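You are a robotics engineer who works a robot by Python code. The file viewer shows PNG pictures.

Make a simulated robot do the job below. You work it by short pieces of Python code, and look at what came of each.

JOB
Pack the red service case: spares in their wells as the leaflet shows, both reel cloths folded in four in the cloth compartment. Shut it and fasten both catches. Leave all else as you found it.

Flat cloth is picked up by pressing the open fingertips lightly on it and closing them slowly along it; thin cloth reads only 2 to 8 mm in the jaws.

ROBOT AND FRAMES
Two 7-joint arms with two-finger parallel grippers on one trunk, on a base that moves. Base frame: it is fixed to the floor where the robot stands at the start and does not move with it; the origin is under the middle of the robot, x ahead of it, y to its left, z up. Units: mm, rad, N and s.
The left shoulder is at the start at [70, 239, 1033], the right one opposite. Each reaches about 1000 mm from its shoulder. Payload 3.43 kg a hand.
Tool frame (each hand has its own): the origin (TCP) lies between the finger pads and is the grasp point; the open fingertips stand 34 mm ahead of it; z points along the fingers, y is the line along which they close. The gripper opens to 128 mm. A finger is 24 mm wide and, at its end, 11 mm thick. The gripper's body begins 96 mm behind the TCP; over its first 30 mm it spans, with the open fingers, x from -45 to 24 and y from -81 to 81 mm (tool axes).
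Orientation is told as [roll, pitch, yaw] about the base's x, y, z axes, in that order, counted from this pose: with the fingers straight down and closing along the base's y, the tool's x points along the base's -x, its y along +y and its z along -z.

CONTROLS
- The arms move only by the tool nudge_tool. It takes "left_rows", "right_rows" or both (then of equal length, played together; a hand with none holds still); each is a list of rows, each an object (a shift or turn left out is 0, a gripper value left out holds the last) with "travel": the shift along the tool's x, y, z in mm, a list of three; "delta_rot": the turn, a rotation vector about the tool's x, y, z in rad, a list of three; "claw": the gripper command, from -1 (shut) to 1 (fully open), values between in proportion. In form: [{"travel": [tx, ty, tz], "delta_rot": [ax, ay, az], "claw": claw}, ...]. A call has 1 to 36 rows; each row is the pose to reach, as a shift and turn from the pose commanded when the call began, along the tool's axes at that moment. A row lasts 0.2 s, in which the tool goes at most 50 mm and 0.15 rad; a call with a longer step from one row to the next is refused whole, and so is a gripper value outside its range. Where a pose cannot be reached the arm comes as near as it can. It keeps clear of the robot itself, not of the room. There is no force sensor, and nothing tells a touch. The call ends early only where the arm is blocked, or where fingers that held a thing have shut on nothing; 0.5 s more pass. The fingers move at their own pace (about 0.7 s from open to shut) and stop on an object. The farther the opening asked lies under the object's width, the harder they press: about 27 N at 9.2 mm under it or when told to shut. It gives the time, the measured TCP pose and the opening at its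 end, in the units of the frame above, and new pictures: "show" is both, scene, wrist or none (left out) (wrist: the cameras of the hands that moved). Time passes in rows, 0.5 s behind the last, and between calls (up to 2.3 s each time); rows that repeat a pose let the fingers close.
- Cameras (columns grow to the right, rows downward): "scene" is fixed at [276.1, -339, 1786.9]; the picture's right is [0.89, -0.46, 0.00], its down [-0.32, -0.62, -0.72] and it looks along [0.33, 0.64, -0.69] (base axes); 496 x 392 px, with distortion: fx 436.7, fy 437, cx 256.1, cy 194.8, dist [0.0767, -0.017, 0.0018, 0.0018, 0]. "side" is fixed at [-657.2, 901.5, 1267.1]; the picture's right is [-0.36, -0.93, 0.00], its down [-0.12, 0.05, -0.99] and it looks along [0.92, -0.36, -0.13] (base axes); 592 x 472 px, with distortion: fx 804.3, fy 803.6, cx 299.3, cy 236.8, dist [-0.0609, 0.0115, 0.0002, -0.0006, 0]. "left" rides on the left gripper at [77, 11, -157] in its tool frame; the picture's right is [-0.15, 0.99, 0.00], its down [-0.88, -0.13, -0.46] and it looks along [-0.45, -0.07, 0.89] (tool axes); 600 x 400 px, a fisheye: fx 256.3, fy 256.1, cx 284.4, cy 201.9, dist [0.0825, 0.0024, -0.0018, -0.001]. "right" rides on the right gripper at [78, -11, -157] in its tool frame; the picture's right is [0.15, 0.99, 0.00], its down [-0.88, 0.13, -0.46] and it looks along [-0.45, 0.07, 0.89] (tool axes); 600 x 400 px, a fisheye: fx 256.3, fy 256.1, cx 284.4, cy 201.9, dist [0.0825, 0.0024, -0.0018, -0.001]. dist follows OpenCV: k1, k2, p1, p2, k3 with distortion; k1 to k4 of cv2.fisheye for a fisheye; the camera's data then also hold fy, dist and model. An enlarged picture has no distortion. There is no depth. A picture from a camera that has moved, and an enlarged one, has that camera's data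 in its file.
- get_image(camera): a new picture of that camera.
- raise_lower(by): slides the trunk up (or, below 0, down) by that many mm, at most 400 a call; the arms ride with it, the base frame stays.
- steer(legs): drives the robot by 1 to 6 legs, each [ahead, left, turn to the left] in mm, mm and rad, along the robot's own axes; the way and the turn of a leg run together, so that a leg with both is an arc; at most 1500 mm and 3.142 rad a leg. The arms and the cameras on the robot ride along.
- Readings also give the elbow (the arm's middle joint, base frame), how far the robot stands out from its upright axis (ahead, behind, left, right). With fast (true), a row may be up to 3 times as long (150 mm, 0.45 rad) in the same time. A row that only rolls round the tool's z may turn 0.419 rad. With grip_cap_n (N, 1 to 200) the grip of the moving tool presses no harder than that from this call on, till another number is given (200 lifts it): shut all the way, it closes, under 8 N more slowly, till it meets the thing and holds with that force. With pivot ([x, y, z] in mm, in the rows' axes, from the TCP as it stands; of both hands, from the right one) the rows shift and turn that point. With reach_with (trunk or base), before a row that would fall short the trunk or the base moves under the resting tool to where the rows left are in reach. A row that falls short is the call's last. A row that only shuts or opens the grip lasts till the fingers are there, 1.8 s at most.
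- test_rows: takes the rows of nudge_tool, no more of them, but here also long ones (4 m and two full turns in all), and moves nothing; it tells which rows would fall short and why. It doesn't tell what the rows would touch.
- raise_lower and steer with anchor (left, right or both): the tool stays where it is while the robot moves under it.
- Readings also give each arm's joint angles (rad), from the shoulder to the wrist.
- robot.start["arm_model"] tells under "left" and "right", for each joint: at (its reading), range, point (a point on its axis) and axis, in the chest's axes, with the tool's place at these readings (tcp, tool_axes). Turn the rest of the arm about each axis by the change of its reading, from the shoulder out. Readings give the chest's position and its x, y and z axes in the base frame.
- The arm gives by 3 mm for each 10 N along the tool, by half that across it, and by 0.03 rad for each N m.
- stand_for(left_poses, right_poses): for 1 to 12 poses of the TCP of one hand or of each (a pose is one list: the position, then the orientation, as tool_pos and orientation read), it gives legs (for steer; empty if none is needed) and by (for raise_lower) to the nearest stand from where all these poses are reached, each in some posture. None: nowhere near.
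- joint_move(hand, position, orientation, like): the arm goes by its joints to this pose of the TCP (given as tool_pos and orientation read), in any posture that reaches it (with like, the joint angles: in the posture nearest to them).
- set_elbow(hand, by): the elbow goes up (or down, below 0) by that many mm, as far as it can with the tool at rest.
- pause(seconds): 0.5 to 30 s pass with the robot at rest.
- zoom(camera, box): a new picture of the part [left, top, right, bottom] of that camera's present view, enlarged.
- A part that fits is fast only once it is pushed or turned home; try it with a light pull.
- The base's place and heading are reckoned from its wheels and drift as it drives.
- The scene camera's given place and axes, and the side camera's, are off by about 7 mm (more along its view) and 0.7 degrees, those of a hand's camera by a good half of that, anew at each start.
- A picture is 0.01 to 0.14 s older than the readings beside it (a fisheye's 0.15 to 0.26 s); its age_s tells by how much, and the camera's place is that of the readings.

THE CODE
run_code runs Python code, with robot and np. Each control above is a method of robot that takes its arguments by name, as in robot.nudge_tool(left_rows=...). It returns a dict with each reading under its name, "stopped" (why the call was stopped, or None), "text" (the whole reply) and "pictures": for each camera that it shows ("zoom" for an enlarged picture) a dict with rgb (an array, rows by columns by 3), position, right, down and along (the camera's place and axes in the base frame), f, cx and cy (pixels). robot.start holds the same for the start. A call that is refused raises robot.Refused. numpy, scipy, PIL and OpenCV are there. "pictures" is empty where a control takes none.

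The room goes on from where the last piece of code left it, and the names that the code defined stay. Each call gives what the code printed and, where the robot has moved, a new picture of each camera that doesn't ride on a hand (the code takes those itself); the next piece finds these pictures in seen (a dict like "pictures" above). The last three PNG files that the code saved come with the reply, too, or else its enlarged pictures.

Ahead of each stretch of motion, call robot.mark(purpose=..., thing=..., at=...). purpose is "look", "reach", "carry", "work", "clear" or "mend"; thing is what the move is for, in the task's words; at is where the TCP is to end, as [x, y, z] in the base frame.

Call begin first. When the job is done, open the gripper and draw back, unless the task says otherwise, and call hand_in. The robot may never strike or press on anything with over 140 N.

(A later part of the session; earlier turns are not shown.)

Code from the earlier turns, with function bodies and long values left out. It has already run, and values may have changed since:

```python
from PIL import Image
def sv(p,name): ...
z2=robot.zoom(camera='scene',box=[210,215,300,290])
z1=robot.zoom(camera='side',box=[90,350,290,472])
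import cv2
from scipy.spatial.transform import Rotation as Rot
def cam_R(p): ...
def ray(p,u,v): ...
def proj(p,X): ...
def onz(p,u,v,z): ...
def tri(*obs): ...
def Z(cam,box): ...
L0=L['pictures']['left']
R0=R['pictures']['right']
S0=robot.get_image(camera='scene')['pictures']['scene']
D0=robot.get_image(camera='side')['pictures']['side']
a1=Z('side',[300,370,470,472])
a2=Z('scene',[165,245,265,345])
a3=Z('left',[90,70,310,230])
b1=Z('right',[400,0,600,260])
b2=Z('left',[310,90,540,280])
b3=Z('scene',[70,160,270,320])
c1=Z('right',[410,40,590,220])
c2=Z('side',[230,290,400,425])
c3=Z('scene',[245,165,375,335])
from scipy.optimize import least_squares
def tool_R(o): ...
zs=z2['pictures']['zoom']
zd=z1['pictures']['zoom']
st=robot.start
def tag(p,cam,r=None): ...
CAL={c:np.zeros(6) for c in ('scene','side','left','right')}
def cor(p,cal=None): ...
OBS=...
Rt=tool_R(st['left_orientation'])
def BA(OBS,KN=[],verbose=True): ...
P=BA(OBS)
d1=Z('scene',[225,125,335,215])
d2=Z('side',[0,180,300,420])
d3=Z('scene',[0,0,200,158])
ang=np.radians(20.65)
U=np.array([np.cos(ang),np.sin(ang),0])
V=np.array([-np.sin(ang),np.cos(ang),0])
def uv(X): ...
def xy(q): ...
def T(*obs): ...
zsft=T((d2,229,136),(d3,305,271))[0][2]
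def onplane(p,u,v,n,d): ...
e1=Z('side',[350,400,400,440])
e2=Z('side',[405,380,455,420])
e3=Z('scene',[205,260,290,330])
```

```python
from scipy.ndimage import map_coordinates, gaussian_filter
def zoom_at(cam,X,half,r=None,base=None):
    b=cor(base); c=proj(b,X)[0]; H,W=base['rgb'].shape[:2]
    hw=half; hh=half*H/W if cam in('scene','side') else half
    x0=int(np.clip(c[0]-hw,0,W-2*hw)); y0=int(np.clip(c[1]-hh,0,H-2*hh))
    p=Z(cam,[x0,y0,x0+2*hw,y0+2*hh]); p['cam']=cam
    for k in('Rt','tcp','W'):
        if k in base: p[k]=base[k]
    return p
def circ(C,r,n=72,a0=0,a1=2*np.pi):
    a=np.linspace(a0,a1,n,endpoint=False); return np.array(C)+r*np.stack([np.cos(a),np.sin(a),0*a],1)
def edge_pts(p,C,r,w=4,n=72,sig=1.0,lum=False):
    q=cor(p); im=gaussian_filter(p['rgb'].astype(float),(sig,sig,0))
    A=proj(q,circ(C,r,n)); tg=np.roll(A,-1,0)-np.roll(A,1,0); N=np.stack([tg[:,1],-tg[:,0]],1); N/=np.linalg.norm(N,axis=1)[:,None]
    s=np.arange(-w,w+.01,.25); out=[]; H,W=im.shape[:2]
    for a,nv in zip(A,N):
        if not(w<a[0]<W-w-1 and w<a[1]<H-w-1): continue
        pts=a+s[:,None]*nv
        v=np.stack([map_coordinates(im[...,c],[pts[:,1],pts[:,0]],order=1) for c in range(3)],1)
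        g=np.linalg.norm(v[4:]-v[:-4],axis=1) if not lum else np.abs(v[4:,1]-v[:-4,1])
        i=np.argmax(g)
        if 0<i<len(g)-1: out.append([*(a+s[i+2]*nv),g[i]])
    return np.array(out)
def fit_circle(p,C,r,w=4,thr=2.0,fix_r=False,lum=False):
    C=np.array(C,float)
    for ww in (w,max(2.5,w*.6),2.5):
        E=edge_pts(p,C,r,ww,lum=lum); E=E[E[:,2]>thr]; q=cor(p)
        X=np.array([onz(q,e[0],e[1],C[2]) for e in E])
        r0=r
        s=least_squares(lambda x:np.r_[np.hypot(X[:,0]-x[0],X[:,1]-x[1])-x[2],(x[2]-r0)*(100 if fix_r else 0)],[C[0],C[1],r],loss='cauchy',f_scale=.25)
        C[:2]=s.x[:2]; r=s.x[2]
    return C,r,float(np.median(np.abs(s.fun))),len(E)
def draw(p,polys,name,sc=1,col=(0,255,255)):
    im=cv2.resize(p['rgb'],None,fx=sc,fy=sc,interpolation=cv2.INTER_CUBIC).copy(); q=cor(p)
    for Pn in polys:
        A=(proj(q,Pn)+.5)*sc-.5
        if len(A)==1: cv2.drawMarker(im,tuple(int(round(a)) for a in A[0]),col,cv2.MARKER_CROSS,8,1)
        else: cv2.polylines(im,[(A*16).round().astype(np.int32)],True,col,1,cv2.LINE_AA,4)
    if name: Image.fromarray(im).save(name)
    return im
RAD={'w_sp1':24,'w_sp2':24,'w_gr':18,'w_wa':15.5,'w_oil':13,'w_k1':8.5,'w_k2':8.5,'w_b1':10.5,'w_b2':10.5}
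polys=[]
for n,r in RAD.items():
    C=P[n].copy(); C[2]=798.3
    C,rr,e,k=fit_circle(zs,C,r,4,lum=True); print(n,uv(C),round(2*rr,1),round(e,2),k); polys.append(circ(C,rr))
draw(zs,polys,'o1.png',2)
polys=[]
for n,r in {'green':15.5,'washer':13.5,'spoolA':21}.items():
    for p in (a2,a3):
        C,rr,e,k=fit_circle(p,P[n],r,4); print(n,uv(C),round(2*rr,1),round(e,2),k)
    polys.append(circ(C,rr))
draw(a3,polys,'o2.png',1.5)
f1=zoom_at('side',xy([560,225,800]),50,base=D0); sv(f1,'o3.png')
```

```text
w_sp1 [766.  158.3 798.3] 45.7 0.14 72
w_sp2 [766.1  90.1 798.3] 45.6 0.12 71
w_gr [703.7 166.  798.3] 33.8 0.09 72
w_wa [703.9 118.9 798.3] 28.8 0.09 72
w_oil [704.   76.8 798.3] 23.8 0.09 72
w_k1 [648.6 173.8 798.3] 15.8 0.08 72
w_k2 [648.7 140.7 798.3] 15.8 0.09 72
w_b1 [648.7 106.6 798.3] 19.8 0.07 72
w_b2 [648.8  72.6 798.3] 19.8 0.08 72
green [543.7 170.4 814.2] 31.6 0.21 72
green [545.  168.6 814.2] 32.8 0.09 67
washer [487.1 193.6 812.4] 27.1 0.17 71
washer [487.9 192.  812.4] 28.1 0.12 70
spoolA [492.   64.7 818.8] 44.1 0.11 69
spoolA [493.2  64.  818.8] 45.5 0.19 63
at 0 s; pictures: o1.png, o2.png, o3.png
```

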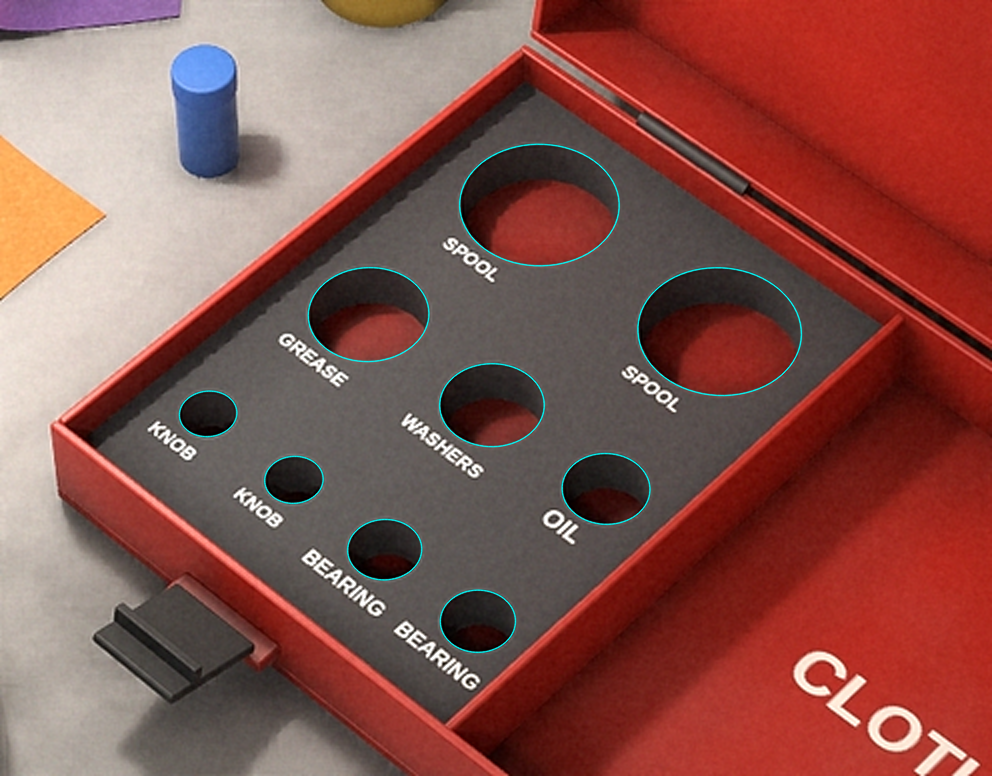

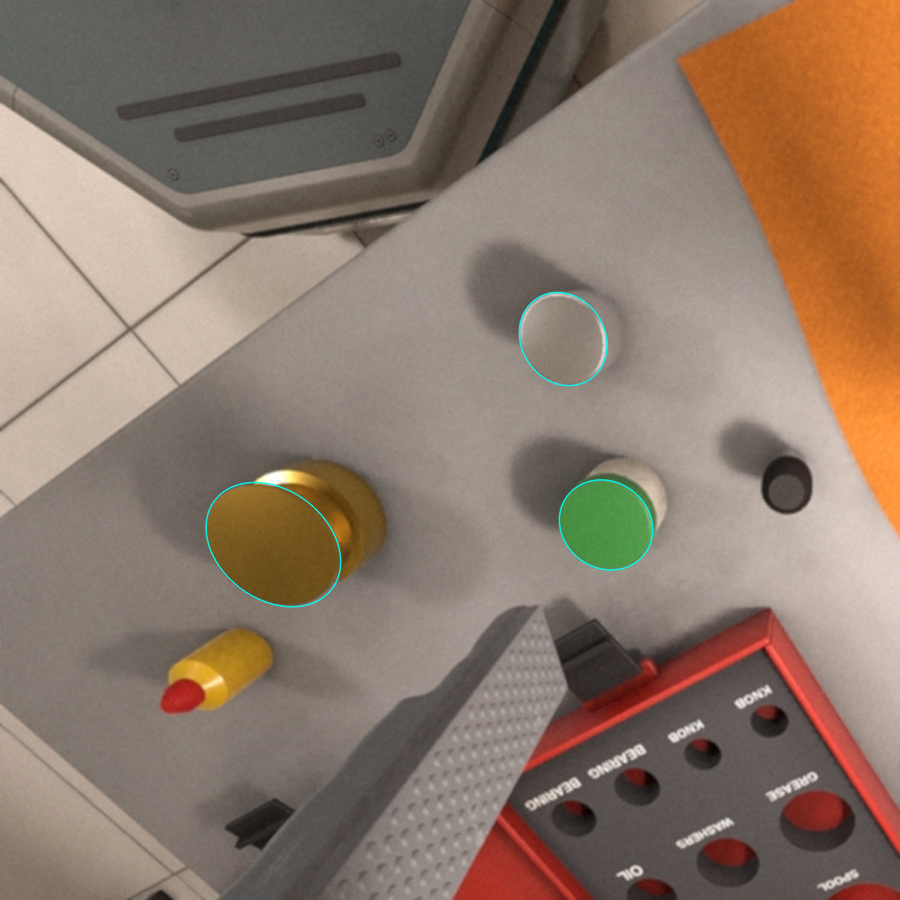

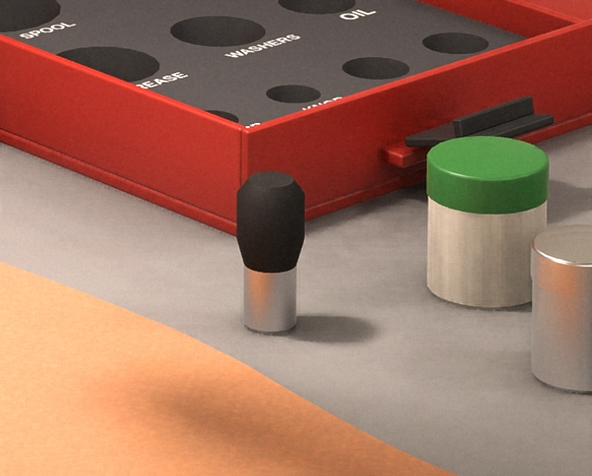

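```python
from scipy.spatial.transform import Slerp
WB=np.array([U,V,[0,0,1.]]).T   # table axes in base
W0=np.zeros(3)                  # table-frame origin in base
def t2b(q): return WB@np.array(q,float)+W0
def b2t(X): return (np.array(X,float)-W0)@WB
def ori(yaw,tilt,roll=0):
    y,t=np.radians(yaw),np.radians(tilt)
    a=np.array([np.cos(y),np.sin(y),0]); z=a*np.sin(t)-np.array([0,0,np.cos(t)]); yy=np.array([-np.sin(y),np.cos(y),0])
    return np.stack([np.cross(yy,z),yy,z],1)@Rot.from_rotvec([0,0,np.radians(roll)]).as_matrix()
def claw(g): return float(np.clip(g/64-1,-1,1))
CMD={h:[np.array(st[h+'_tool_pos'],float),tool_R([0,0,0]),128.] for h in('left','right')}  # base frame
LAST=st
def cur(h): return b2t(CMD[h][0]),WB.T@CMD[h][1],CMD[h][2]
def meas(h,r=None):
    r=r or LAST; return b2t(r[h+'_tool_pos']),WB.T@tool_R(r[h+'_orientation'])
CORNER=np.array([11,0,34.])
def at(pt,R,off=CORNER): return np.array(pt,float)-R@off
def dense(h,wps,piv=np.zeros(3),blend=25):
    p0,R0,g0=cur(h); K=[(p0,R0,g0)]
    for w in wps: K.append((np.array(w[0],float),w[1],K[-1][2] if len(w)<3 or w[2] is None else w[2]))
    pos=np.array([k[0]+k[1]@piv for k in K]); n=len(K)
    q=[Rot.from_matrix(k[1]).as_quat() for k in K]
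    for i in range(1,n):
        if q[i]@q[i-1]<0: q[i]=-q[i]
    Y=np.c_[pos,np.array(q),[k[2] for k in K]]
    Ls=np.maximum(np.linalg.norm(np.diff(pos,axis=0),axis=1),1e-3); out=[Y[0]]; seg=[0]
    bl=blend if hasattr(blend,'__len__') else [blend]*n
    start=Y[0]
    for i in range(1,n):
        if i<n-1 and bl[i-1]>0:
            A=Y[i]+(Y[i-1]-Y[i])*min(.5,bl[i-1]/Ls[i-1]); B=Y[i]+(Y[i+1]-Y[i])*min(.5,bl[i-1]/Ls[i])
        else: A=B=Y[i]
        for s in np.linspace(0,1,41)[1:]: out.append(start+(A-start)*s); seg.append(i-1)
        if i<n-1 and bl[i-1]>0:
            for s in np.linspace(0,1,21)[1:]: out.append((1-s)**2*A+2*s*(1-s)*Y[i]+s*s*B); seg.append(i-1 if s<.5 else i)
        start=B
    out=np.array(out); Rs=Rot.from_quat(out[:,3:7]); Pp=out[:,:3]-Rs.apply(piv)
    return Pp,Rs,out[:,7],np.array(seg)
def timing(D,v=200,w=.62,acc=450):
    Pp,Rs,G,seg=D; vv=np.array(v,float)[seg[1:]] if hasattr(v,'__len__') else np.full(len(seg)-1,float(v))
    ds=np.maximum(np.maximum(np.linalg.norm(np.diff(Pp,axis=0),axis=1),(Rs[:-1].inv()*Rs[1:]).magnitude()*vv/w),1e-6)
    vel=np.r_[0,np.minimum(vv[:-1],vv[1:]),0.]
    for i in range(1,len(vel)): vel[i]=min(vel[i],np.sqrt(vel[i-1]**2+2*acc*ds[i-1]))
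    for i in range(len(vel)-2,-1,-1): vel[i]=min(vel[i],np.sqrt(vel[i+1]**2+2*acc*ds[i]))
    return np.r_[0,np.cumsum(2*ds/np.maximum(vel[:-1]+vel[1:],1e-6))]
def sample(D,t,n):
    Pp,Rs,G,seg=D; t=t+np.arange(len(t))*1e-9; ts=np.linspace(0,t[-1],n+1)[1:]; ts[-1]=t[-1]
    Rr=Slerp(t,Rs)(ts).as_matrix()
    return [(np.array([np.interp(x,t,Pp[:,k]) for k in range(3)]),Rr[i],float(np.interp(x,t,G))) for i,x in enumerate(ts)]
def plan(h,wps,piv=np.zeros(3),blend=25,v=200,w=.62,n=None,acc=450):
    D=dense(h,wps,np.array(piv,float),blend); t=timing(D,v,w,acc)
    return sample(D,t,n or max(1,int(np.ceil(t[-1]/.2))))
def rows_of(h,S,frm=None):
    p0,R0,_=frm or cur(h)
    return [dict(travel=[float(x) for x in R0.T@(p-p0)],delta_rot=[float(x) for x in Rot.from_matrix(R0.T@R).as_rotvec()],claw=claw(g)) for p,R,g in S]
def test(left=None,right=None):
    kw={h+'_rows':rows_of(h,S[:36] if len(S)<=36 else S[::2]+[S[-1]]) for h,S in(('left',left),('right',right)) if S}
    r=robot.test_rows(**kw); print(r['text']); return r
def report(h):
    p,R=meas(h); c,Rc,_=cur(h)
    print(h,'tcp',p,'err',p-c,'rot err mrad',Rot.from_matrix(R@Rc.T).as_rotvec()*1000,'gap',LAST[h+'_finger_gap'],'elbow',b2t(LAST[h+'_elbow']),'q',LAST[h+'_joint angles'])
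def go(left=None,right=None,quiet=False,**kw):
    global LAST
    SS={h:list(S) for h,S in(('left',left),('right',right)) if S}; n=max(len(S) for S in SS.values())
    for S in SS.values(): S+= [S[-1]]*(n-len(S))
    for i in range(0,n,36):
        r=robot.nudge_tool(**{h+'_rows':rows_of(h,S[i:i+36]) for h,S in SS.items()},**kw); LAST=r
        for h,S in SS.items():
            p,R,g=S[i:i+36][-1]; CMD[h]=[t2b(p),WB@R,g]
        if r['stopped']:
            print('STOPPED',r['text'])
            for h in SS: CMD[h][0]=np.array(r[h+'_tool_pos'],float); CMD[h][1]=tool_R(r[h+'_orientation'])
            break
    if not quiet:
        for h in SS: report(h)
    return r
def mark(purpose,thing,q): robot.mark(purpose=purpose,thing=thing,at=[round(float(x),1) for x in t2b(q)])
# clearance model
def boxpts(x,y,z,st=4):
    g=[np.linspace(a,b,max(2,int(abs(b-a)/st)+1)) for a,b in(x,y,z)]
    M=np.stack(np.meshgrid(*g,indexing='ij'),-1); m=np.zeros(M.shape[:3],bool); m[[0,-1]]=True; m[:,[0,-1]]=True; m[:,:,[0,-1]]=True
    return M[m]
def hand_parts(h,g):
    g=max(g,0)/2; s=1 if h=='left' else -1
    f=np.vstack([boxpts((-12,12),(k*g,k*(g+11)),(-12,34),2.5) for k in(1,-1)]+[boxpts((-13,13),(k*g,k*(g+19)),(-96,-12),6) for k in(1,-1)])
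    return {'finger':(f,0),'body':(boxpts((-45,24),(-90,90),(-165,-96),10),0),'cam':(np.array([[77,11*s,-160.],[55,11*s,-175]]),28),'wrist':(np.array([[0,0,-236.],[0,0,-200]]),56)}
def sd_box(X,lo,hi):
    d=np.maximum(np.array(lo)-X,X-np.array(hi)); return np.linalg.norm(np.maximum(d,0),axis=1)+np.minimum(d.max(1),0)
def sd_cyl(X,c,r,z0,z1):
    d=np.stack([np.hypot(X[:,0]-c[0],X[:,1]-c[1])-r,np.maximum(z0-X[:,2],X[:,2]-z1)],1); return np.linalg.norm(np.maximum(d,0),axis=1)+np.minimum(d.max(1),0)
ZT=776.5
BOX={'shelf':((653,75,1083),(900,556,1110)),'leaflet':((668,110,1108),(880,540,1380)),'shelf2':((635,588,1083),(900,1100,1170)),'wall':((880,-900,0),(990,1500,2000)),'table':((428,-124,740),(878,575,ZT)),
 'foam':((612,52,ZT),(800,195.5,798.3)),'wF':((612,-117,ZT),(615,195.5,809.6)),'wL':((612,192.5,ZT),(800,195.5,809.6)),'wD':((612,52,ZT),(800,55,809.6)),'wB':((797,-117,ZT),(800,195.5,809.6)),'wR':((612,-117,ZT),(800,-114,809.6))}
LID=[np.radians(101)]
def sd_lid(X):
    a=LID[0]; d=X-[800,0,810]; e=np.array([-np.cos(a),0,np.sin(a)]); nn=np.array([np.sin(a),0,np.cos(a)])
    return sd_box(np.stack([d@e,X[:,1],d@nn],1),(0,-117,0),(190,195.5,30))
ITEM={'spoolA':[492.3,64.4,22,42.3],'spoolB':[814,266,22,42.3],'oil':[518,-8.8,11,51],'washer':[487.5,193,13.5,36],'green':[544.5,169.6,16,38],'bearA':[725.7,253.5,9,40],'bearB':[713.8,520.5,9,40],'knobA':[564,232.3,9,42],'knobB':[771.5,494.5,9,42]}
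BASEZ={k:ZT for k in ITEM}
WELL={'spoolB':(766.0,158.3,23),'spoolA':(766.1,90.1,23),'green':(703.7,166,17),'washer':(703.9,118.9,14.5),'oil':(704,76.8,12),'knobA':(648.6,173.8,8),'knobB':(648.7,140.7,8),'bearB':(648.7,106.6,10),'bearA':(648.8,72.6,10)}
def clear(h,S,skip=(),gap=None,lim=25,held=None):
    best={}
    for i,(p,R,g) in enumerate(S):
        parts={k:(q@R.T+p,r) for k,(q,r) in hand_parts(h,g if gap is None else gap).items()}
        if held is not None: parts['held']=(held@R.T+p,0)
        for part,(X,r) in parts.items():
            ds={k:sd_box(X,*b).min() for k,b in BOX.items()}; ds['lid']=sd_lid(X).min()
            ds.update({k:sd_cyl(X,c,c[2],BASEZ[k],BASEZ[k]+c[3]).min() for k,c in ITEM.items()})
            for k,d in ds.items():
                if k not in skip and d-r<best.get((part,k),(lim,))[0]: best[(part,k)]=(round(float(d-r),1),i)
    print(len(S),'rows; near:',sorted([(v[0],*k,v[1]) for k,v in best.items()])[:10])
TILT=50
Rp=ori(-15,TILT); G=np.array([814,266,808.])
pre=G+[-22,6,26]
S=plan('left',[(at(pre,Rp),Rp,66)],piv=[0,0,-236])
clear('left',S); test(S)
```

```text
10 rows; near: [(-3.2, 'body', 'shelf', 1), (-1.3, 'wrist', 'shelf', 4), (16.5, 'body', 'leaflet', 1), (21.1, 'wrist', 'leaflet', 3), (23.4, 'finger', 'spoolB', 9)]
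every row is in reach
at 0 s; pictures: scene, side
```

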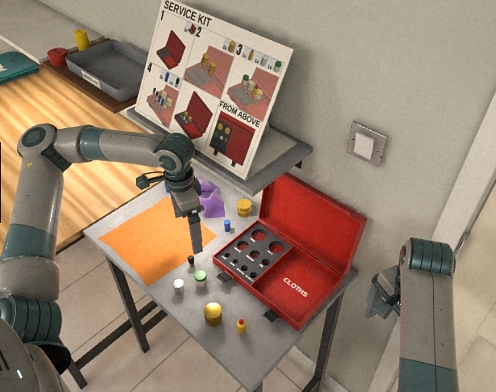

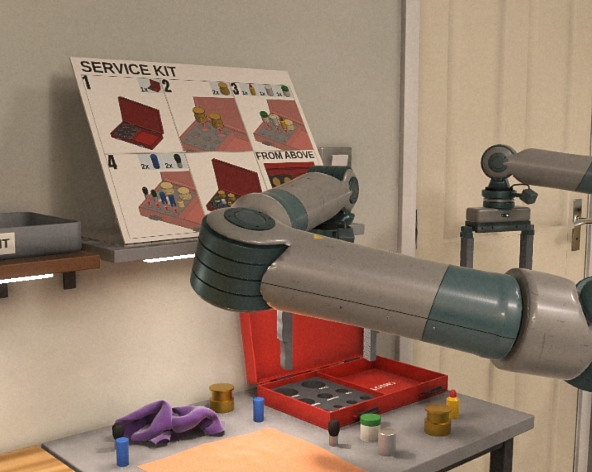

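```python
BASES={'scene':S0,'side':D0,'left':L0,'right':R0}
HALF={'scene':42,'side':50,'left':50,'right':50}
def vis(base,X,m=8):
    c=proj(cor(base),X)[0]; H,W=base['rgb'].shape[:2]; return m<c[0]<W-m and m<c[1]<H-m
def crop(p,X,rmm,size=200,polys=(),col=(0,255,255)):
    q=cor(p); c=proj(q,X)[0]; dpt=(np.array(X)-q['position'])@q['along']; hw=rmm*q['f']/dpt
    s=size/(2*hw); M=np.array([[s,0,size/2-s*c[0]],[0,s,size/2-s*c[1]]])
    im=cv2.warpAffine(p['rgb'],M,(size,size),flags=cv2.INTER_CUBIC)
    for Pn in polys:
        A=proj(q,Pn)*s+M[:,2]
        if len(A)==1: cv2.drawMarker(im,tuple(int(round(a)) for a in A[0]),col,cv2.MARKER_CROSS,7,1)
        else: cv2.polylines(im,[(A*16).round().astype(np.int32)],len(A)>2,col,1,cv2.LINE_AA,4)
    return im
def sheet(ims,name,nc=5):
    h,w=ims[0].shape[:2]; nr=-(-len(ims)//nc); M=np.zeros((nr*h,nc*w,3),np.uint8)
    for i,im in enumerate(ims): M[i//nc*h:i//nc*h+h,i%nc*w:i%nc*w+w]=im
    Image.fromarray(M).save(name)
ZI={}
for cam in BASES:
    ims=[]
    for n,c in ITEM.items():
        X=t2b([c[0],c[1],ZT+c[3]/2])
        if vis(BASES[cam],X):
            ZI[cam,n]=zoom_at(cam,X,HALF[cam],base=BASES[cam])
            ims.append(crop(ZI[cam,n],X,38,240,[circ(t2b([c[0],c[1],ZT+c[3]]),c[2]),circ(t2b([c[0],c[1],ZT]),c[2])]))
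    for n,q in (('wF',[660,130,798]),('wB',[740,125,798])):
        ZI[cam,n]=zoom_at(cam,t2b(q),HALF[cam]+8,base=BASES[cam])
    if cam!='right': sheet(ims,cam+'_s.png')
```

```text
at 0 s; pictures: scene_s.png, side_s.png, left_s.png
```

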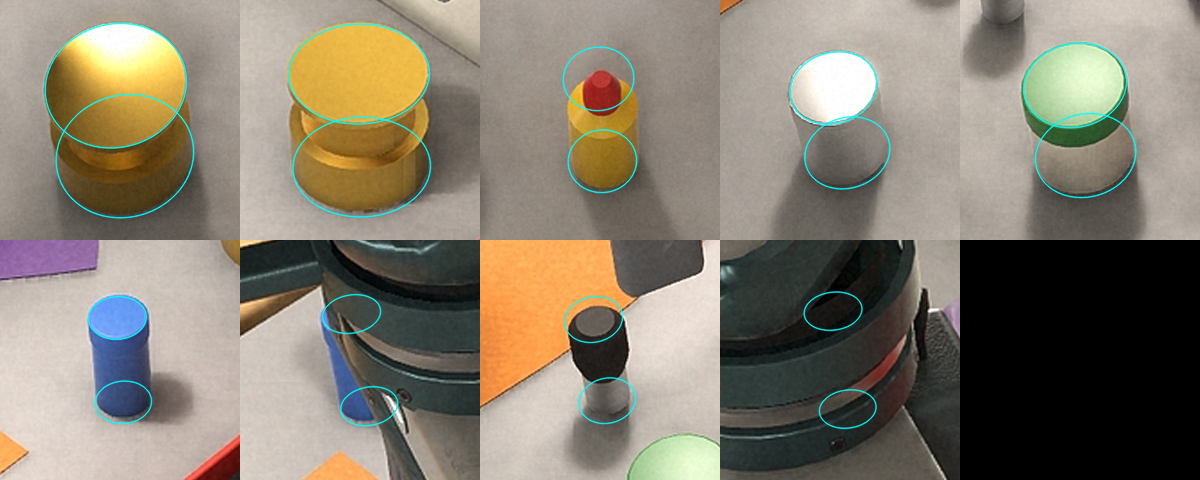

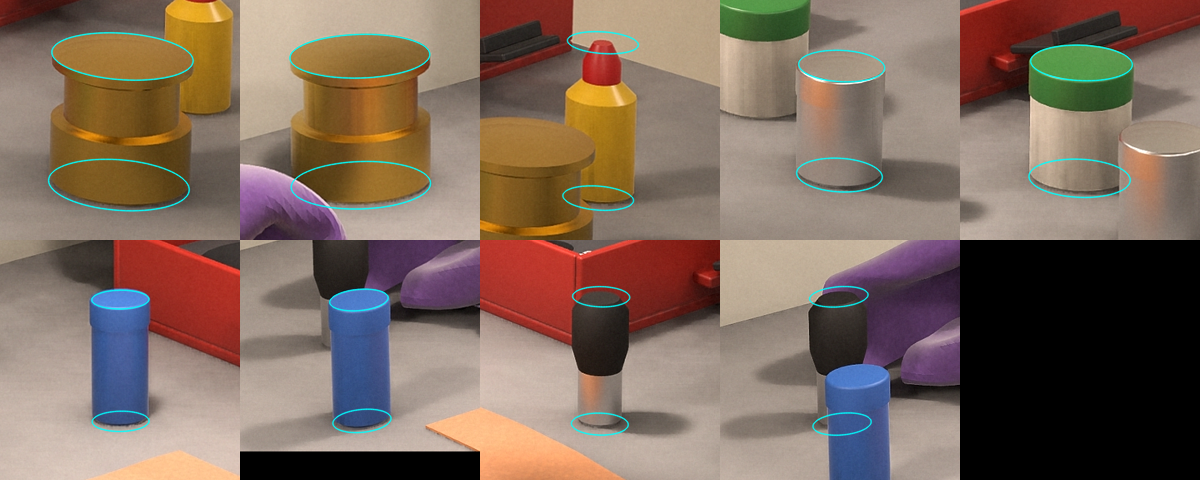

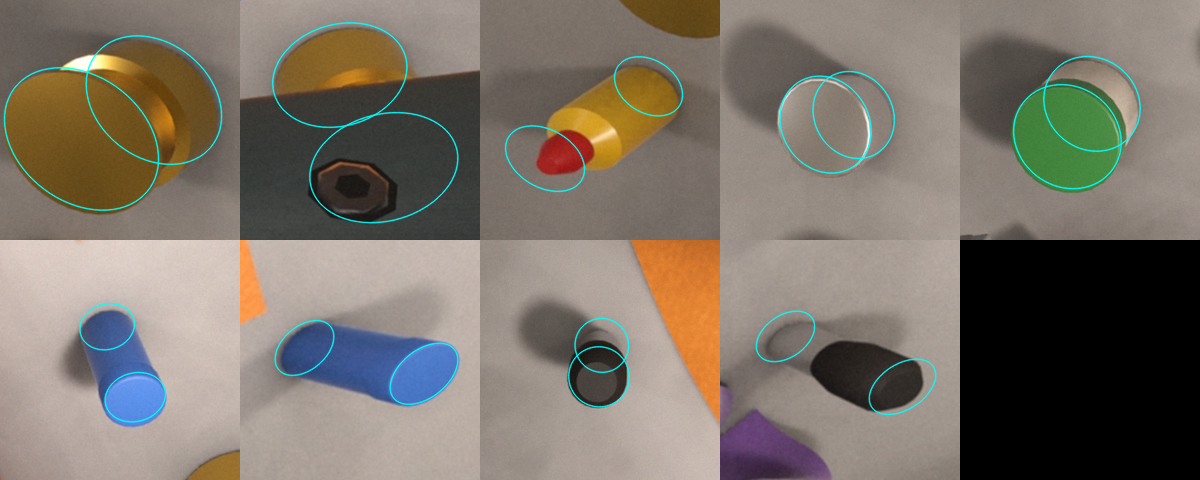

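```python
CIR={'W'+k:np.r_[t2b([w[0],w[1],798.3]),w[2]] for k,w in WELL.items()}
for k,c in ITEM.items():
    if k!='oil': CIR[k]=np.r_[t2b([c[0],c[1],ZT+c[3]]),6.2 if 'knob' in k else c[2]]
EOB=[]
def rays(q,px):
    d=np.c_[(px[:,0]-q['cx'])/q['f'],(px[:,1]-q['cy'])/q['f'],np.ones(len(px))]@cam_R(q); return q['position'],d
def eres(q,px,c):
    o,d=rays(q,px); X=o+d*((c[2]-o[2])/d[:,2])[:,None]; e=X[:,:2]-c[:2]; rr=np.linalg.norm(e,axis=1)
    Y=np.c_[c[:2]+e/rr[:,None]*c[3],np.full(len(e),c[2])]; Tg=Y+np.c_[-e[:,1],e[:,0],0*rr]*.01
    A=proj(q,Y); B=proj(q,Tg)-A; B/=np.linalg.norm(B,axis=1)[:,None]; D=px-A
    return (D[:,0]*B[:,1]-D[:,1]*B[:,0])*np.linalg.norm(c[:3]-o)/q['f']   # about mm
def grab(p,name,wmm=1.6,c=None,add=True,minf=.6,show=True):
    c=(CIR[name] if c is None else c).copy(); q=cor(p); pxmm=q['f']/((c[:3]-q['position'])@q['along']); lum=name[0]=='W'
    try:
        for k,wm in enumerate((wmm,max(.8,wmm*.5),.7)):
            E=edge_pts(p,c[:3],c[3],max(2.5,wm*pxmm),sig=max(1,pxmm*.25),lum=lum); E=E[E[:,2]>1.2]
            r0=c[3]
            s=least_squares(lambda x:np.r_[eres(q,E[:,:2],np.array([x[0],x[1],c[2],x[2]])),(x[2]-r0)*.5],c[[0,1,3]],loss='cauchy',f_scale=.15)
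            c[[0,1,3]]=s.x
    except Exception as e: return None
    ok=np.abs(s.fun[:-1])<.25
    if show: print(' ',p['cam'],name,b2t(c[:3]).round(2).tolist(),'d',round(2*c[3],2),'in',ok.sum())
    if ok.sum()>=72*minf:
        if add: EOB.append((p,name,E[ok][::2,:2]))
        return c
for (cam,n),p in ZI.items():
    if n in CIR and (cam,n) not in[('scene','bearB'),('scene','knobB'),('left','spoolB')]: grab(p,n)
for cam in BASES:
    for k in WELL:
        if cam=='left' and 'spool' in k: continue
        if cam=='side' and k in('knobA','green','spoolB'): continue
        grab(ZI[cam,'wF' if WELL[k][0]<680 else 'wB'],'W'+k)
```

```text
scene spoolA [492.17, 64.59, 818.8] d 44.07 in 69
  scene spoolB [814.12, 266.81, 818.8] d 44.08 in 64
  scene washer [486.96, 193.19, 812.5] d 27.35 in 48
  scene green [544.05, 169.95, 814.5] d 31.24 in 53
  scene bearA [726.18, 253.68, 816.5] d 18.68 in 54
  scene knobA [563.99, 231.48, 818.5] d 12.12 in 57
  side spoolA [492.3, 64.22, 818.8] d 44.14 in 70
  side spoolB [814.2, 265.76, 818.8] d 44.0 in 68
  side washer [486.64, 194.1, 812.5] d 27.45 in 43
  side green [544.11, 170.02, 814.5] d 33.09 in 58
  side bearA [725.8, 253.49, 816.5] d 18.88 in 60
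  side bearB [713.16, 520.88, 816.5] d 19.0 in 64
  side knobA [563.34, 233.2, 818.5] d 11.98 in 63
  side knobB [770.75, 495.47, 818.5] d 11.95 in 70
  left spoolA [493.04, 62.96, 818.8] d 44.12 in 62
  left washer [488.06, 192.04, 812.5] d 27.49 in 55
  left green [545.19, 168.62, 814.5] d 32.6 in 66
  left bearA [727.05, 252.82, 816.5] d 18.76 in 66
  left bearB [713.9, 520.38, 816.5] d 18.82 in 58
  left knobA [565.02, 230.94, 818.5] d 12.04 in 72
  left knobB [772.62, 494.13, 818.5] d 11.72 in 48
  right spoolB [814.53, 266.66, 818.8] d 42.5 in 24
  right green [544.63, 170.22, 814.5] d 32.35 in 35
  right bearA [727.0, 254.72, 816.5] d 18.36 in 27
  scene WspoolB [766.02, 158.19, 798.3] d 45.6 in 63
  scene WspoolA [766.2, 90.05, 798.3] d 45.64 in 60
  scene Wgreen [703.83, 165.91, 798.3] d 33.75 in 67
  scene Wwasher [703.94, 118.88, 798.3] d 28.75 in 66
  scene Woil [704.08, 76.72, 798.3] d 23.8 in 67
  scene WknobA [648.71, 173.78, 798.3] d 15.75 in 71
  scene WknobB [648.72, 140.69, 798.3] d 15.81 in 69
  scene WbearB [648.85, 106.65, 798.3] d 19.78 in 68
  scene WbearA [648.89, 72.56, 798.3] d 19.79 in 68
  side WspoolA [765.49, 90.17, 798.3] d 45.66 in 67
  side Wwasher [703.27, 119.38, 798.3] d 28.78 in 68
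  side Woil [703.43, 77.03, 798.3] d 23.86 in 65
  side WknobB [648.06, 141.47, 798.3] d 15.81 in 70
  side WbearB [648.19, 107.25, 798.3] d 19.8 in 72
  side WbearA [648.31, 73.0, 798.3] d 19.8 in 72
  left Wgreen [704.73, 165.35, 798.3] d 33.71 in 72
  left Wwasher [704.91, 118.29, 798.3] d 28.7 in 72
  left Woil [705.07, 76.22, 798.3] d 23.71 in 71
  left WknobA [649.69, 173.17, 798.3] d 15.83 in 72
  left WknobB [649.82, 140.03, 798.3] d 15.81 in 72
  left WbearB [649.98, 105.95, 798.3] d 19.83 in 72
  left WbearA [650.09, 71.86, 798.3] d 19.8 in 72
  right WspoolB [767.12, 158.19, 798.3] d 44.82 in 24
  right WspoolA [767.35, 90.6, 798.3] d 44.16 in 26
  right Wgreen [704.76, 166.1, 798.3] d 32.65 in 22
  right Wwasher [704.98, 119.02, 798.3] d 27.64 in 30
  right Woil [705.02, 76.78, 798.3] d 23.14 in 32
  right WknobA [649.37, 173.75, 798.3] d 15.04 in 29
  right WknobB [649.69, 140.63, 798.3] d 14.87 in 38
  right WbearB [649.74, 106.68, 798.3] d 19.01 in 29
  right WbearA [649.79, 72.62, 798.3] d 18.94 in 19
at 0 s; pictures: none, as the robot has not moved
```

```python
EXTRA=[]
def EBA(verbose=True,point_w=.3):
    names=[n for n in CIR if any(o[1]==n for o in EOB)]; cams=list(CAL); wn=[i for i,n in enumerate(names) if n[0]=='W']
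    pn=['orN','orFR','orFL','caseBL','oil']
    def res(x):
        cal={c:x[6*i:6*i+6]*[1,1,1,.001,.001,.001] for i,c in enumerate(cams)}; C=dict(zip(names,x[24:24+4*len(names)].reshape(-1,4))); r=[]; cache={}
        def Q(p):
            if id(p) not in cache: cache[id(p)]=cor(p,cal)
            return cache[id(p)]
        for p,n,px in EOB: r.append(eres(Q(p),px,C[n])/(.35 if n[0]=='W' else .5))
        zw=np.array([C[names[i]][2] for i in wn]); r.append((zw-zw.mean())/.03)
        for n,X in zip(pn,x[24+4*len(names):].reshape(-1,3)):
            for p,u,v in OBS[n]: r.append((proj(Q(p),X)[0]-[u,v])*point_w*2)
        for f in EXTRA: r.append(f(Q,C))
        for i,c in enumerate(cams):
            r.append(x[6*i:6*i+6]/([5,5,8,9,9,9] if c in('scene','side') else [2.5,2.5,3,5,5,5]))
        return np.concatenate(r)
    x0=np.concatenate([CAL[c]*[1,1,1,1000,1000,1000] for c in cams]+[CIR[n] for n in names]+[P[n] for n in pn])
    s=least_squares(res,x0,loss='soft_l1',max_nfev=15)
    for i,c in enumerate(cams): CAL[c]=s.x[6*i:6*i+6]*[1,1,1,.001,.001,.001]; print(c,s.x[6*i:6*i+6])
    for n,c in zip(names,s.x[24:24+4*len(names)].reshape(-1,4)):
        CIR[n]=c
        if verbose: print(n,b2t(c[:3]).round(2).tolist(),round(2*c[3],2),[(p['cam'][:2],round(float(np.abs(eres(cor(p),px,c)).mean()),2)) for p,m,px in EOB if m==n])
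    for n,X in zip(pn,s.x[24+4*len(names):].reshape(-1,3)): P[n]=X; print(n,b2t(X))
for (cam,n),p in ZI.items():
    if cam=='right' and n in('spoolA',): grab(p,n,minf=.3)
for k in WELL: grab(ZI['right','wF' if WELL[k][0]<680 else 'wB'],'W'+k,minf=.25,show=False)
EBA()
Rp=ori(-70,TILT); G=np.array([492.3,64.4,808.])
pre=G+Rp@[0,0,-38]
S=plan('left',[(at(pre,Rp),Rp,66)],piv=[0,0,-120])
clear('left',S); test(S)
sheet([crop(ZI['right','wB'],t2b([740,125,798]),90,500),crop(ZI['right','wF'],t2b([660,125,798]),90,500)],'o1.png',2)
```

```text
scene [-3.  -2.6  2.7 -5.2 -9.3 -8.3]
side [ 2.8 -0.1  8.6 -0.9 -2.4 -2.9]
left [-1.3  0.8  0.5  6.9 -0.5  8.7]
right [ 1.6 -0.5  0.   0.9  4.9  3.3]
WspoolB [765.73, 157.33, 800.87] 44.94 [('sc', 0.2), ('ri', 0.28)]
WspoolA [765.62, 89.58, 800.87] 44.93 [('sc', 0.17), ('si', 0.11), ('ri', 0.69)]
Wgreen [703.75, 165.17, 800.88] 33.35 [('sc', 0.12), ('le', 0.09), ('ri', 0.56)]
Wwasher [703.78, 118.38, 800.88] 28.3 [('sc', 0.14), ('si', 0.08), ('le', 0.13), ('ri', 0.63)]
Woil [703.83, 76.44, 800.85] 23.46 [('sc', 0.1), ('si', 0.09), ('le', 0.09), ('ri', 0.29)]
WknobA [648.93, 173.19, 800.91] 15.45 [('sc', 0.15), ('le', 0.14), ('ri', 0.43)]
WknobB [649.01, 140.26, 800.88] 15.37 [('sc', 0.15), ('si', 0.1), ('le', 0.16), ('ri', 0.51)]
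WbearB [649.07, 106.37, 800.87] 19.41 [('sc', 0.1), ('si', 0.09), ('le', 0.13), ('ri', 0.43)]
WbearA [649.06, 72.47, 800.86] 19.51 [('sc', 0.11), ('si', 0.07), ('le', 0.09), ('ri', 0.59)]
spoolA [493.13, 64.86, 821.74] 43.69 [('sc', 0.1), ('si', 0.05), ('le', 0.07)]
spoolB [812.99, 264.53, 821.96] 43.69 [('sc', 0.08), ('si', 0.07)]
washer [488.52, 192.67, 815.16] 27.17 [('sc', 0.12), ('le', 0.1)]
green [544.93, 169.43, 817.62] 31.97 [('sc', 0.4), ('si', 0.23), ('le', 0.16)]
bearA [725.81, 251.92, 819.42] 18.61 [('sc', 0.1), ('si', 0.12), ('le', 0.07)]
bearB [713.29, 516.93, 819.77] 18.64 [('si', 0.14), ('le', 0.11)]
knobA [565.08, 230.79, 820.92] 11.98 [('sc', 0.1), ('si', 0.08), ('le', 0.05)]
knobB [771.85, 491.21, 821.27] 11.65 [('si', 0.07), ('le', 0.07)]
orN [438.9 264.  782. ]
orFR [688.6 258.8 781.8]
orFL [694.5 505.6 782. ]
caseBL [799.5 194.2 812.2]
oil [518.3  -7.6 830.3]
12 rows; near: [(7.5, 'body', 'shelf', 0), (22.8, 'body', 'leaflet', 0), (24.8, 'finger', 'green', 8)]
left hand would fall short: row 9, 10, 11, 12 (row 9: joint 4 at its end (1 is at the shoulder); short by 20.0 mm and 0.122 rad; the last pose is in reach with the trunk moved by 150.0 mm; with reach_with the robot looks for a place from which the rows are in reach)
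at 0 s; pictures: scene, side, o1.png
```

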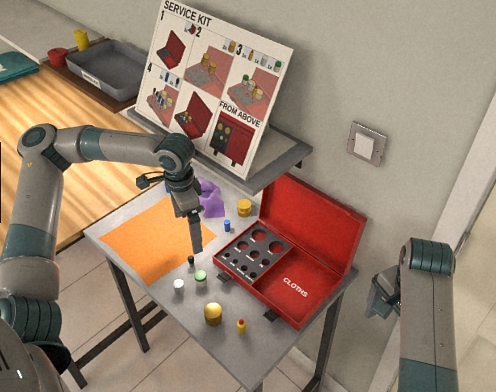

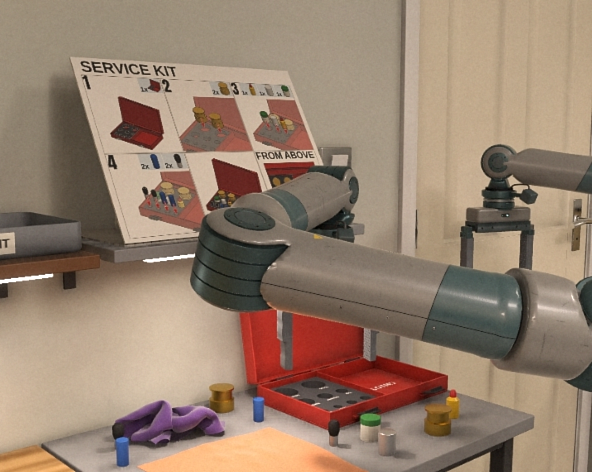

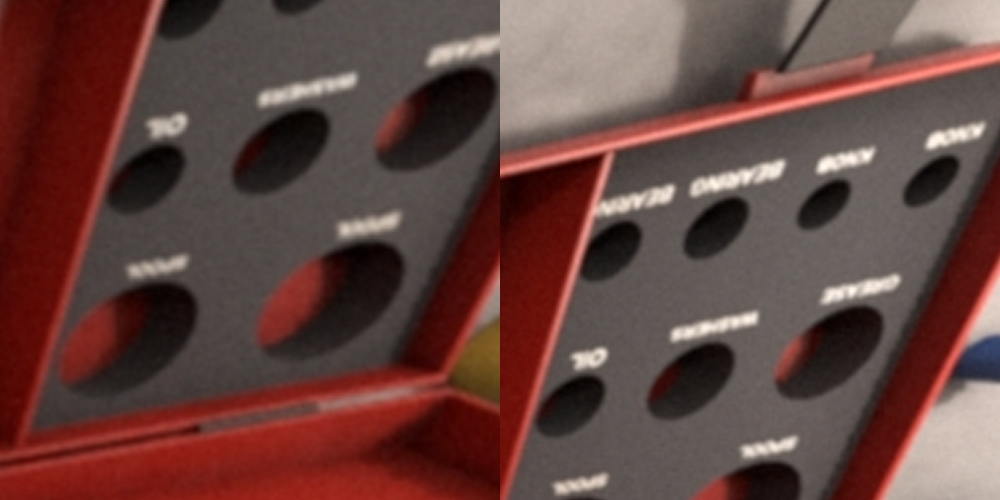

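```python
for nm,p,u,v,z in [('bench leg foot',S0,80,389,0),('table leg foot',S0,146,352,0),('bench edge',S0,56,250,750),('bench edge',S0,84,232,750),('bench edge L',L0,492,2,750),('bench edge L',L0,526,200,750)]:
    print(nm,b2t(onz(cor(p),u,v,z)))
g1=Z('scene',[0,200,240,392]); tag(g1,'scene'); sv(g1,'g1.png')
g2=Z('left',[20,0,300,120]); tag(g2,'left',st); sv(g2,'g2.png')
g3=Z('right',[300,0,460,100]); tag(g3,'right',st); sv(g3,'g3.png')
```

```text
bench leg foot [204.3 603.2   0. ]
table leg foot [469.3 532.9   0. ]
bench edge [345.  592.4 750. ]
bench edge [438.3 594.4 750. ]
bench edge L [525.4 608.9 750. ]
bench edge L [893.5 607.4 750. ]
at 0 s; pictures: g1.png, g2.png, g3.png
```

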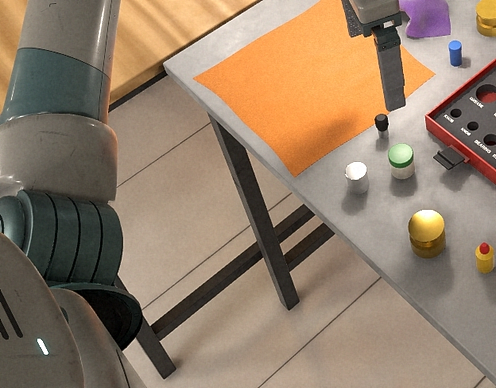

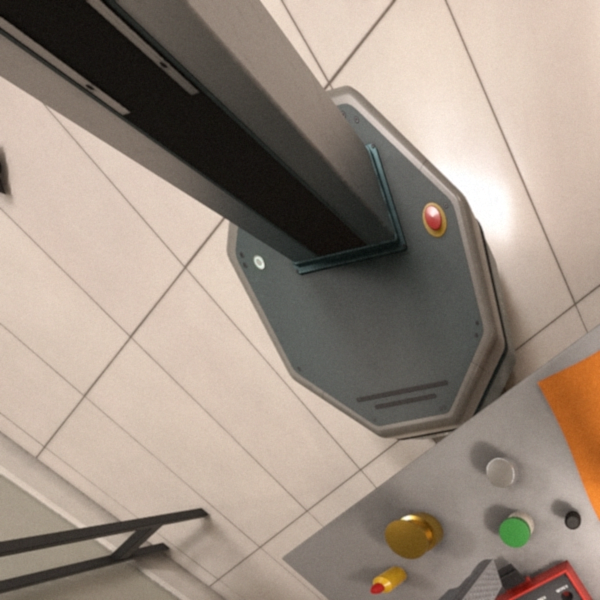

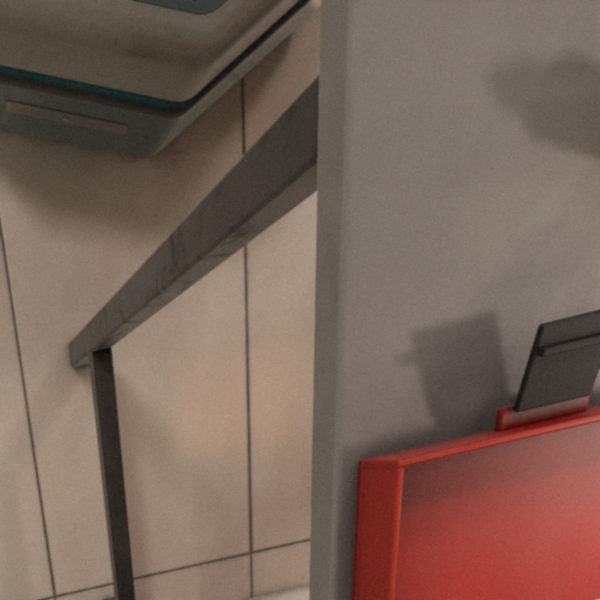

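```python
tg=t2b([-20,200,0]); x0,y0,h0=st['robot x, y, heading']; dth=ang-h0
d=Rot.from_euler('z',-(h0+dth/2)).apply([tg[0]-x0,tg[1]-y0,0])/np.sinc(dth/2/np.pi)
print(d,dth)
mark('reach','service case and spares (step square to the table)',[434,624,945])
r=robot.steer(legs=[[float(d[0]),float(d[1]),float(dth)]],anchor='right'); LAST=r
print(r['text'])
for h in('left','right'): print(h,meas(h)[0])
L1=tag(robot.get_image(camera='left')['pictures']['left'],'left',r); R1=tag(robot.get_image(camera='right')['pictures']['right'],'right',r)
sv(L1,'L.png'); sv(R1,'R.png')
```

```text
[-59.  192.7   0. ] 0.35741049053682905
time_s: 4.7
left_tool_pos: [181.4, 731.2, 945.6]
left_orientation: [-0.002, 0.002, 0.368]
left_finger_gap: 128.2
left_joint angles: [2.292, 1.267, -1.986, 2.087, 1.885, -1.709, 0.799]
left_elbow: [-137.0, 841.0, 1127.0]
right_tool_pos: [723.5, -61.9, 972.0]
right_orientation: [0.003, 0.0, 0.016]
right_finger_gap: 128.2
right_joint angles: [1.93, 0.901, -1.71, 1.126, 1.714, -1.791, 0.579]
right_elbow: [430.0, -221.0, 1131.0]
trunk travel left (down, up): [-513.0, 427.0]
robot x, y, heading: [-89.2, 176.8, 0.368]
stands out: [720.0, 300.0, 720.0, 630.0]
chest position: [-87.0, 175.0, 1032.7]
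chest axes: [[0.9332, 0.3593, -0.0036], [-0.3593, 0.9332, 0.0], [0.0034, 0.0013, 1.0]]
left [427.6 620.2 945.6]
right [ 655.2 -313.1  972. ]
at 5 s; pictures: scene, side, L.png, R.png
```

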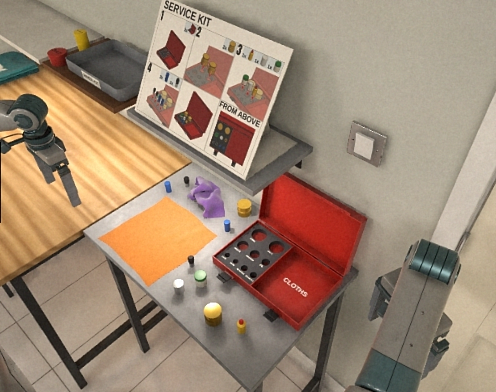

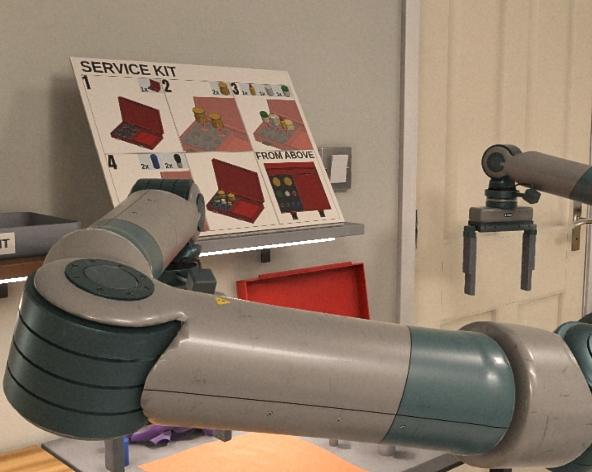

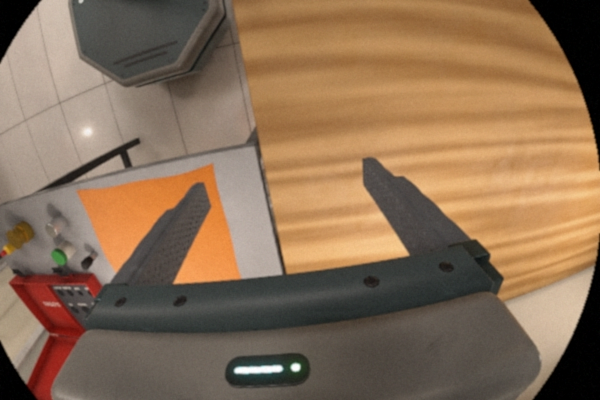

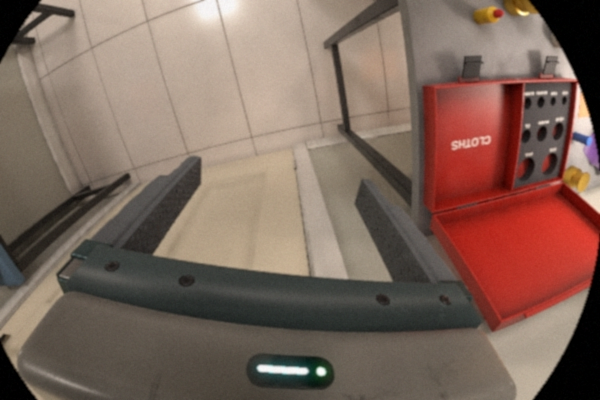

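```python
for h in('left','right'): CMD[h]=[np.array(LAST[h+'_tool_pos'],float),tool_R(LAST[h+'_orientation']),128.]
def fit_edge(p,c,wmm=1.6,lum=False,reg=.5,thr=1.2,arc=None):
    c=np.array(c,float).copy(); q=cor(p); pxmm=q['f']/((c[:3]-q['position'])@q['along'])
    for wm in (wmm,max(.9,wmm*.5),.8):
        E=edge_pts(p,c[:3],c[3],max(2.5,wm*pxmm),sig=max(1,pxmm*.3),lum=lum)
        if len(E)<8: return None
        E=E[E[:,2]>thr]
        if len(E)<8: return None
        r0=c[3]
        s=least_squares(lambda x:np.r_[eres(q,E[:,:2],np.array([x[0],x[1],c[2],x[2]])),(x[2]-r0)*reg],c[[0,1,3]],loss='cauchy',f_scale=.2)
        c[[0,1,3]]=s.x
    return c,int((np.abs(s.fun[:-1])<.35).sum())
PO=[]  # (picture,name,u,v,sigma mm)
for p,n,px in EOB:
    if p['cam']=='right' or (n=='green' and p['cam']!='left'): continue
    c=CIR[n].copy(); q=cor(p)
    s=least_squares(lambda x:eres(q,px,np.array([x[0],x[1],c[2],x[2]])),c[[0,1,3]],loss='cauchy',f_scale=.2)
    PO.append((p,n,*proj(q,[s.x[0],s.x[1],c[2]])[0],.12 if n[0]=='W' else .2))
def sight(p,n,wmm=1.6,minin=40,sg=.15,off=(0,0,0),add=True):
    c=CIR[n].copy(); c[:3]+=off; o=fit_edge(p,c,wmm,lum=n[0]=='W')
    if o is None: print(n,'none'); return
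    print(' ',p['cam'],n,'delta',(WB.T@(o[0][:3]-CIR[n][:3])).round(2).tolist(),'d',round(2*o[0][3],1),'in',o[1])
    if o[1]>=minin and add: PO.append((p,n,*proj(cor(p),o[0][:3])[0],sg))
    return o[0]
for k in WELL: sight(ZI['right','wF' if WELL[k][0]<680 else 'wB'],'W'+k,minin=25,sg=.4)
for p in list(ZI.values())+[a3,b2,L0,b1,c1,R0]:
    if p['cam'] in('left','right'): p['old']=True
h1=zoom_at('right',t2b([700,125,798]),50,base=R1); h2=zoom_at('left',t2b([560,200,800]),55,base=L1)
WC=lambda:[circ(c[:3],c[3]) for c in CIR.values()]
sheet([crop(h1,t2b([700,125,798]),110,560,WC()),crop(h2,t2b([570,170,800]),130,560,WC())],'o1.png',2)
```

```text
right WspoolB delta [0.21, 0.16, 0.0] d 44.5 in 26
  right WspoolA delta [0.26, 0.25, 0.0] d 44.0 in 27
  right Wgreen delta [0.27, 0.36, 0.0] d 32.6 in 25
  right Wwasher delta [0.45, 0.08, 0.0] d 27.5 in 36
  right Woil delta [0.2, -0.02, 0.0] d 22.9 in 28
  right WknobA delta [0.12, 0.21, 0.0] d 14.9 in 32
  right WknobB delta [0.07, 0.03, 0.0] d 14.9 in 39
  right WbearB delta [0.03, -0.02, 0.0] d 19.0 in 29
  right WbearA delta [-0.02, -0.04, 0.0] d 18.7 in 23
at 5 s; pictures: o1.png
```

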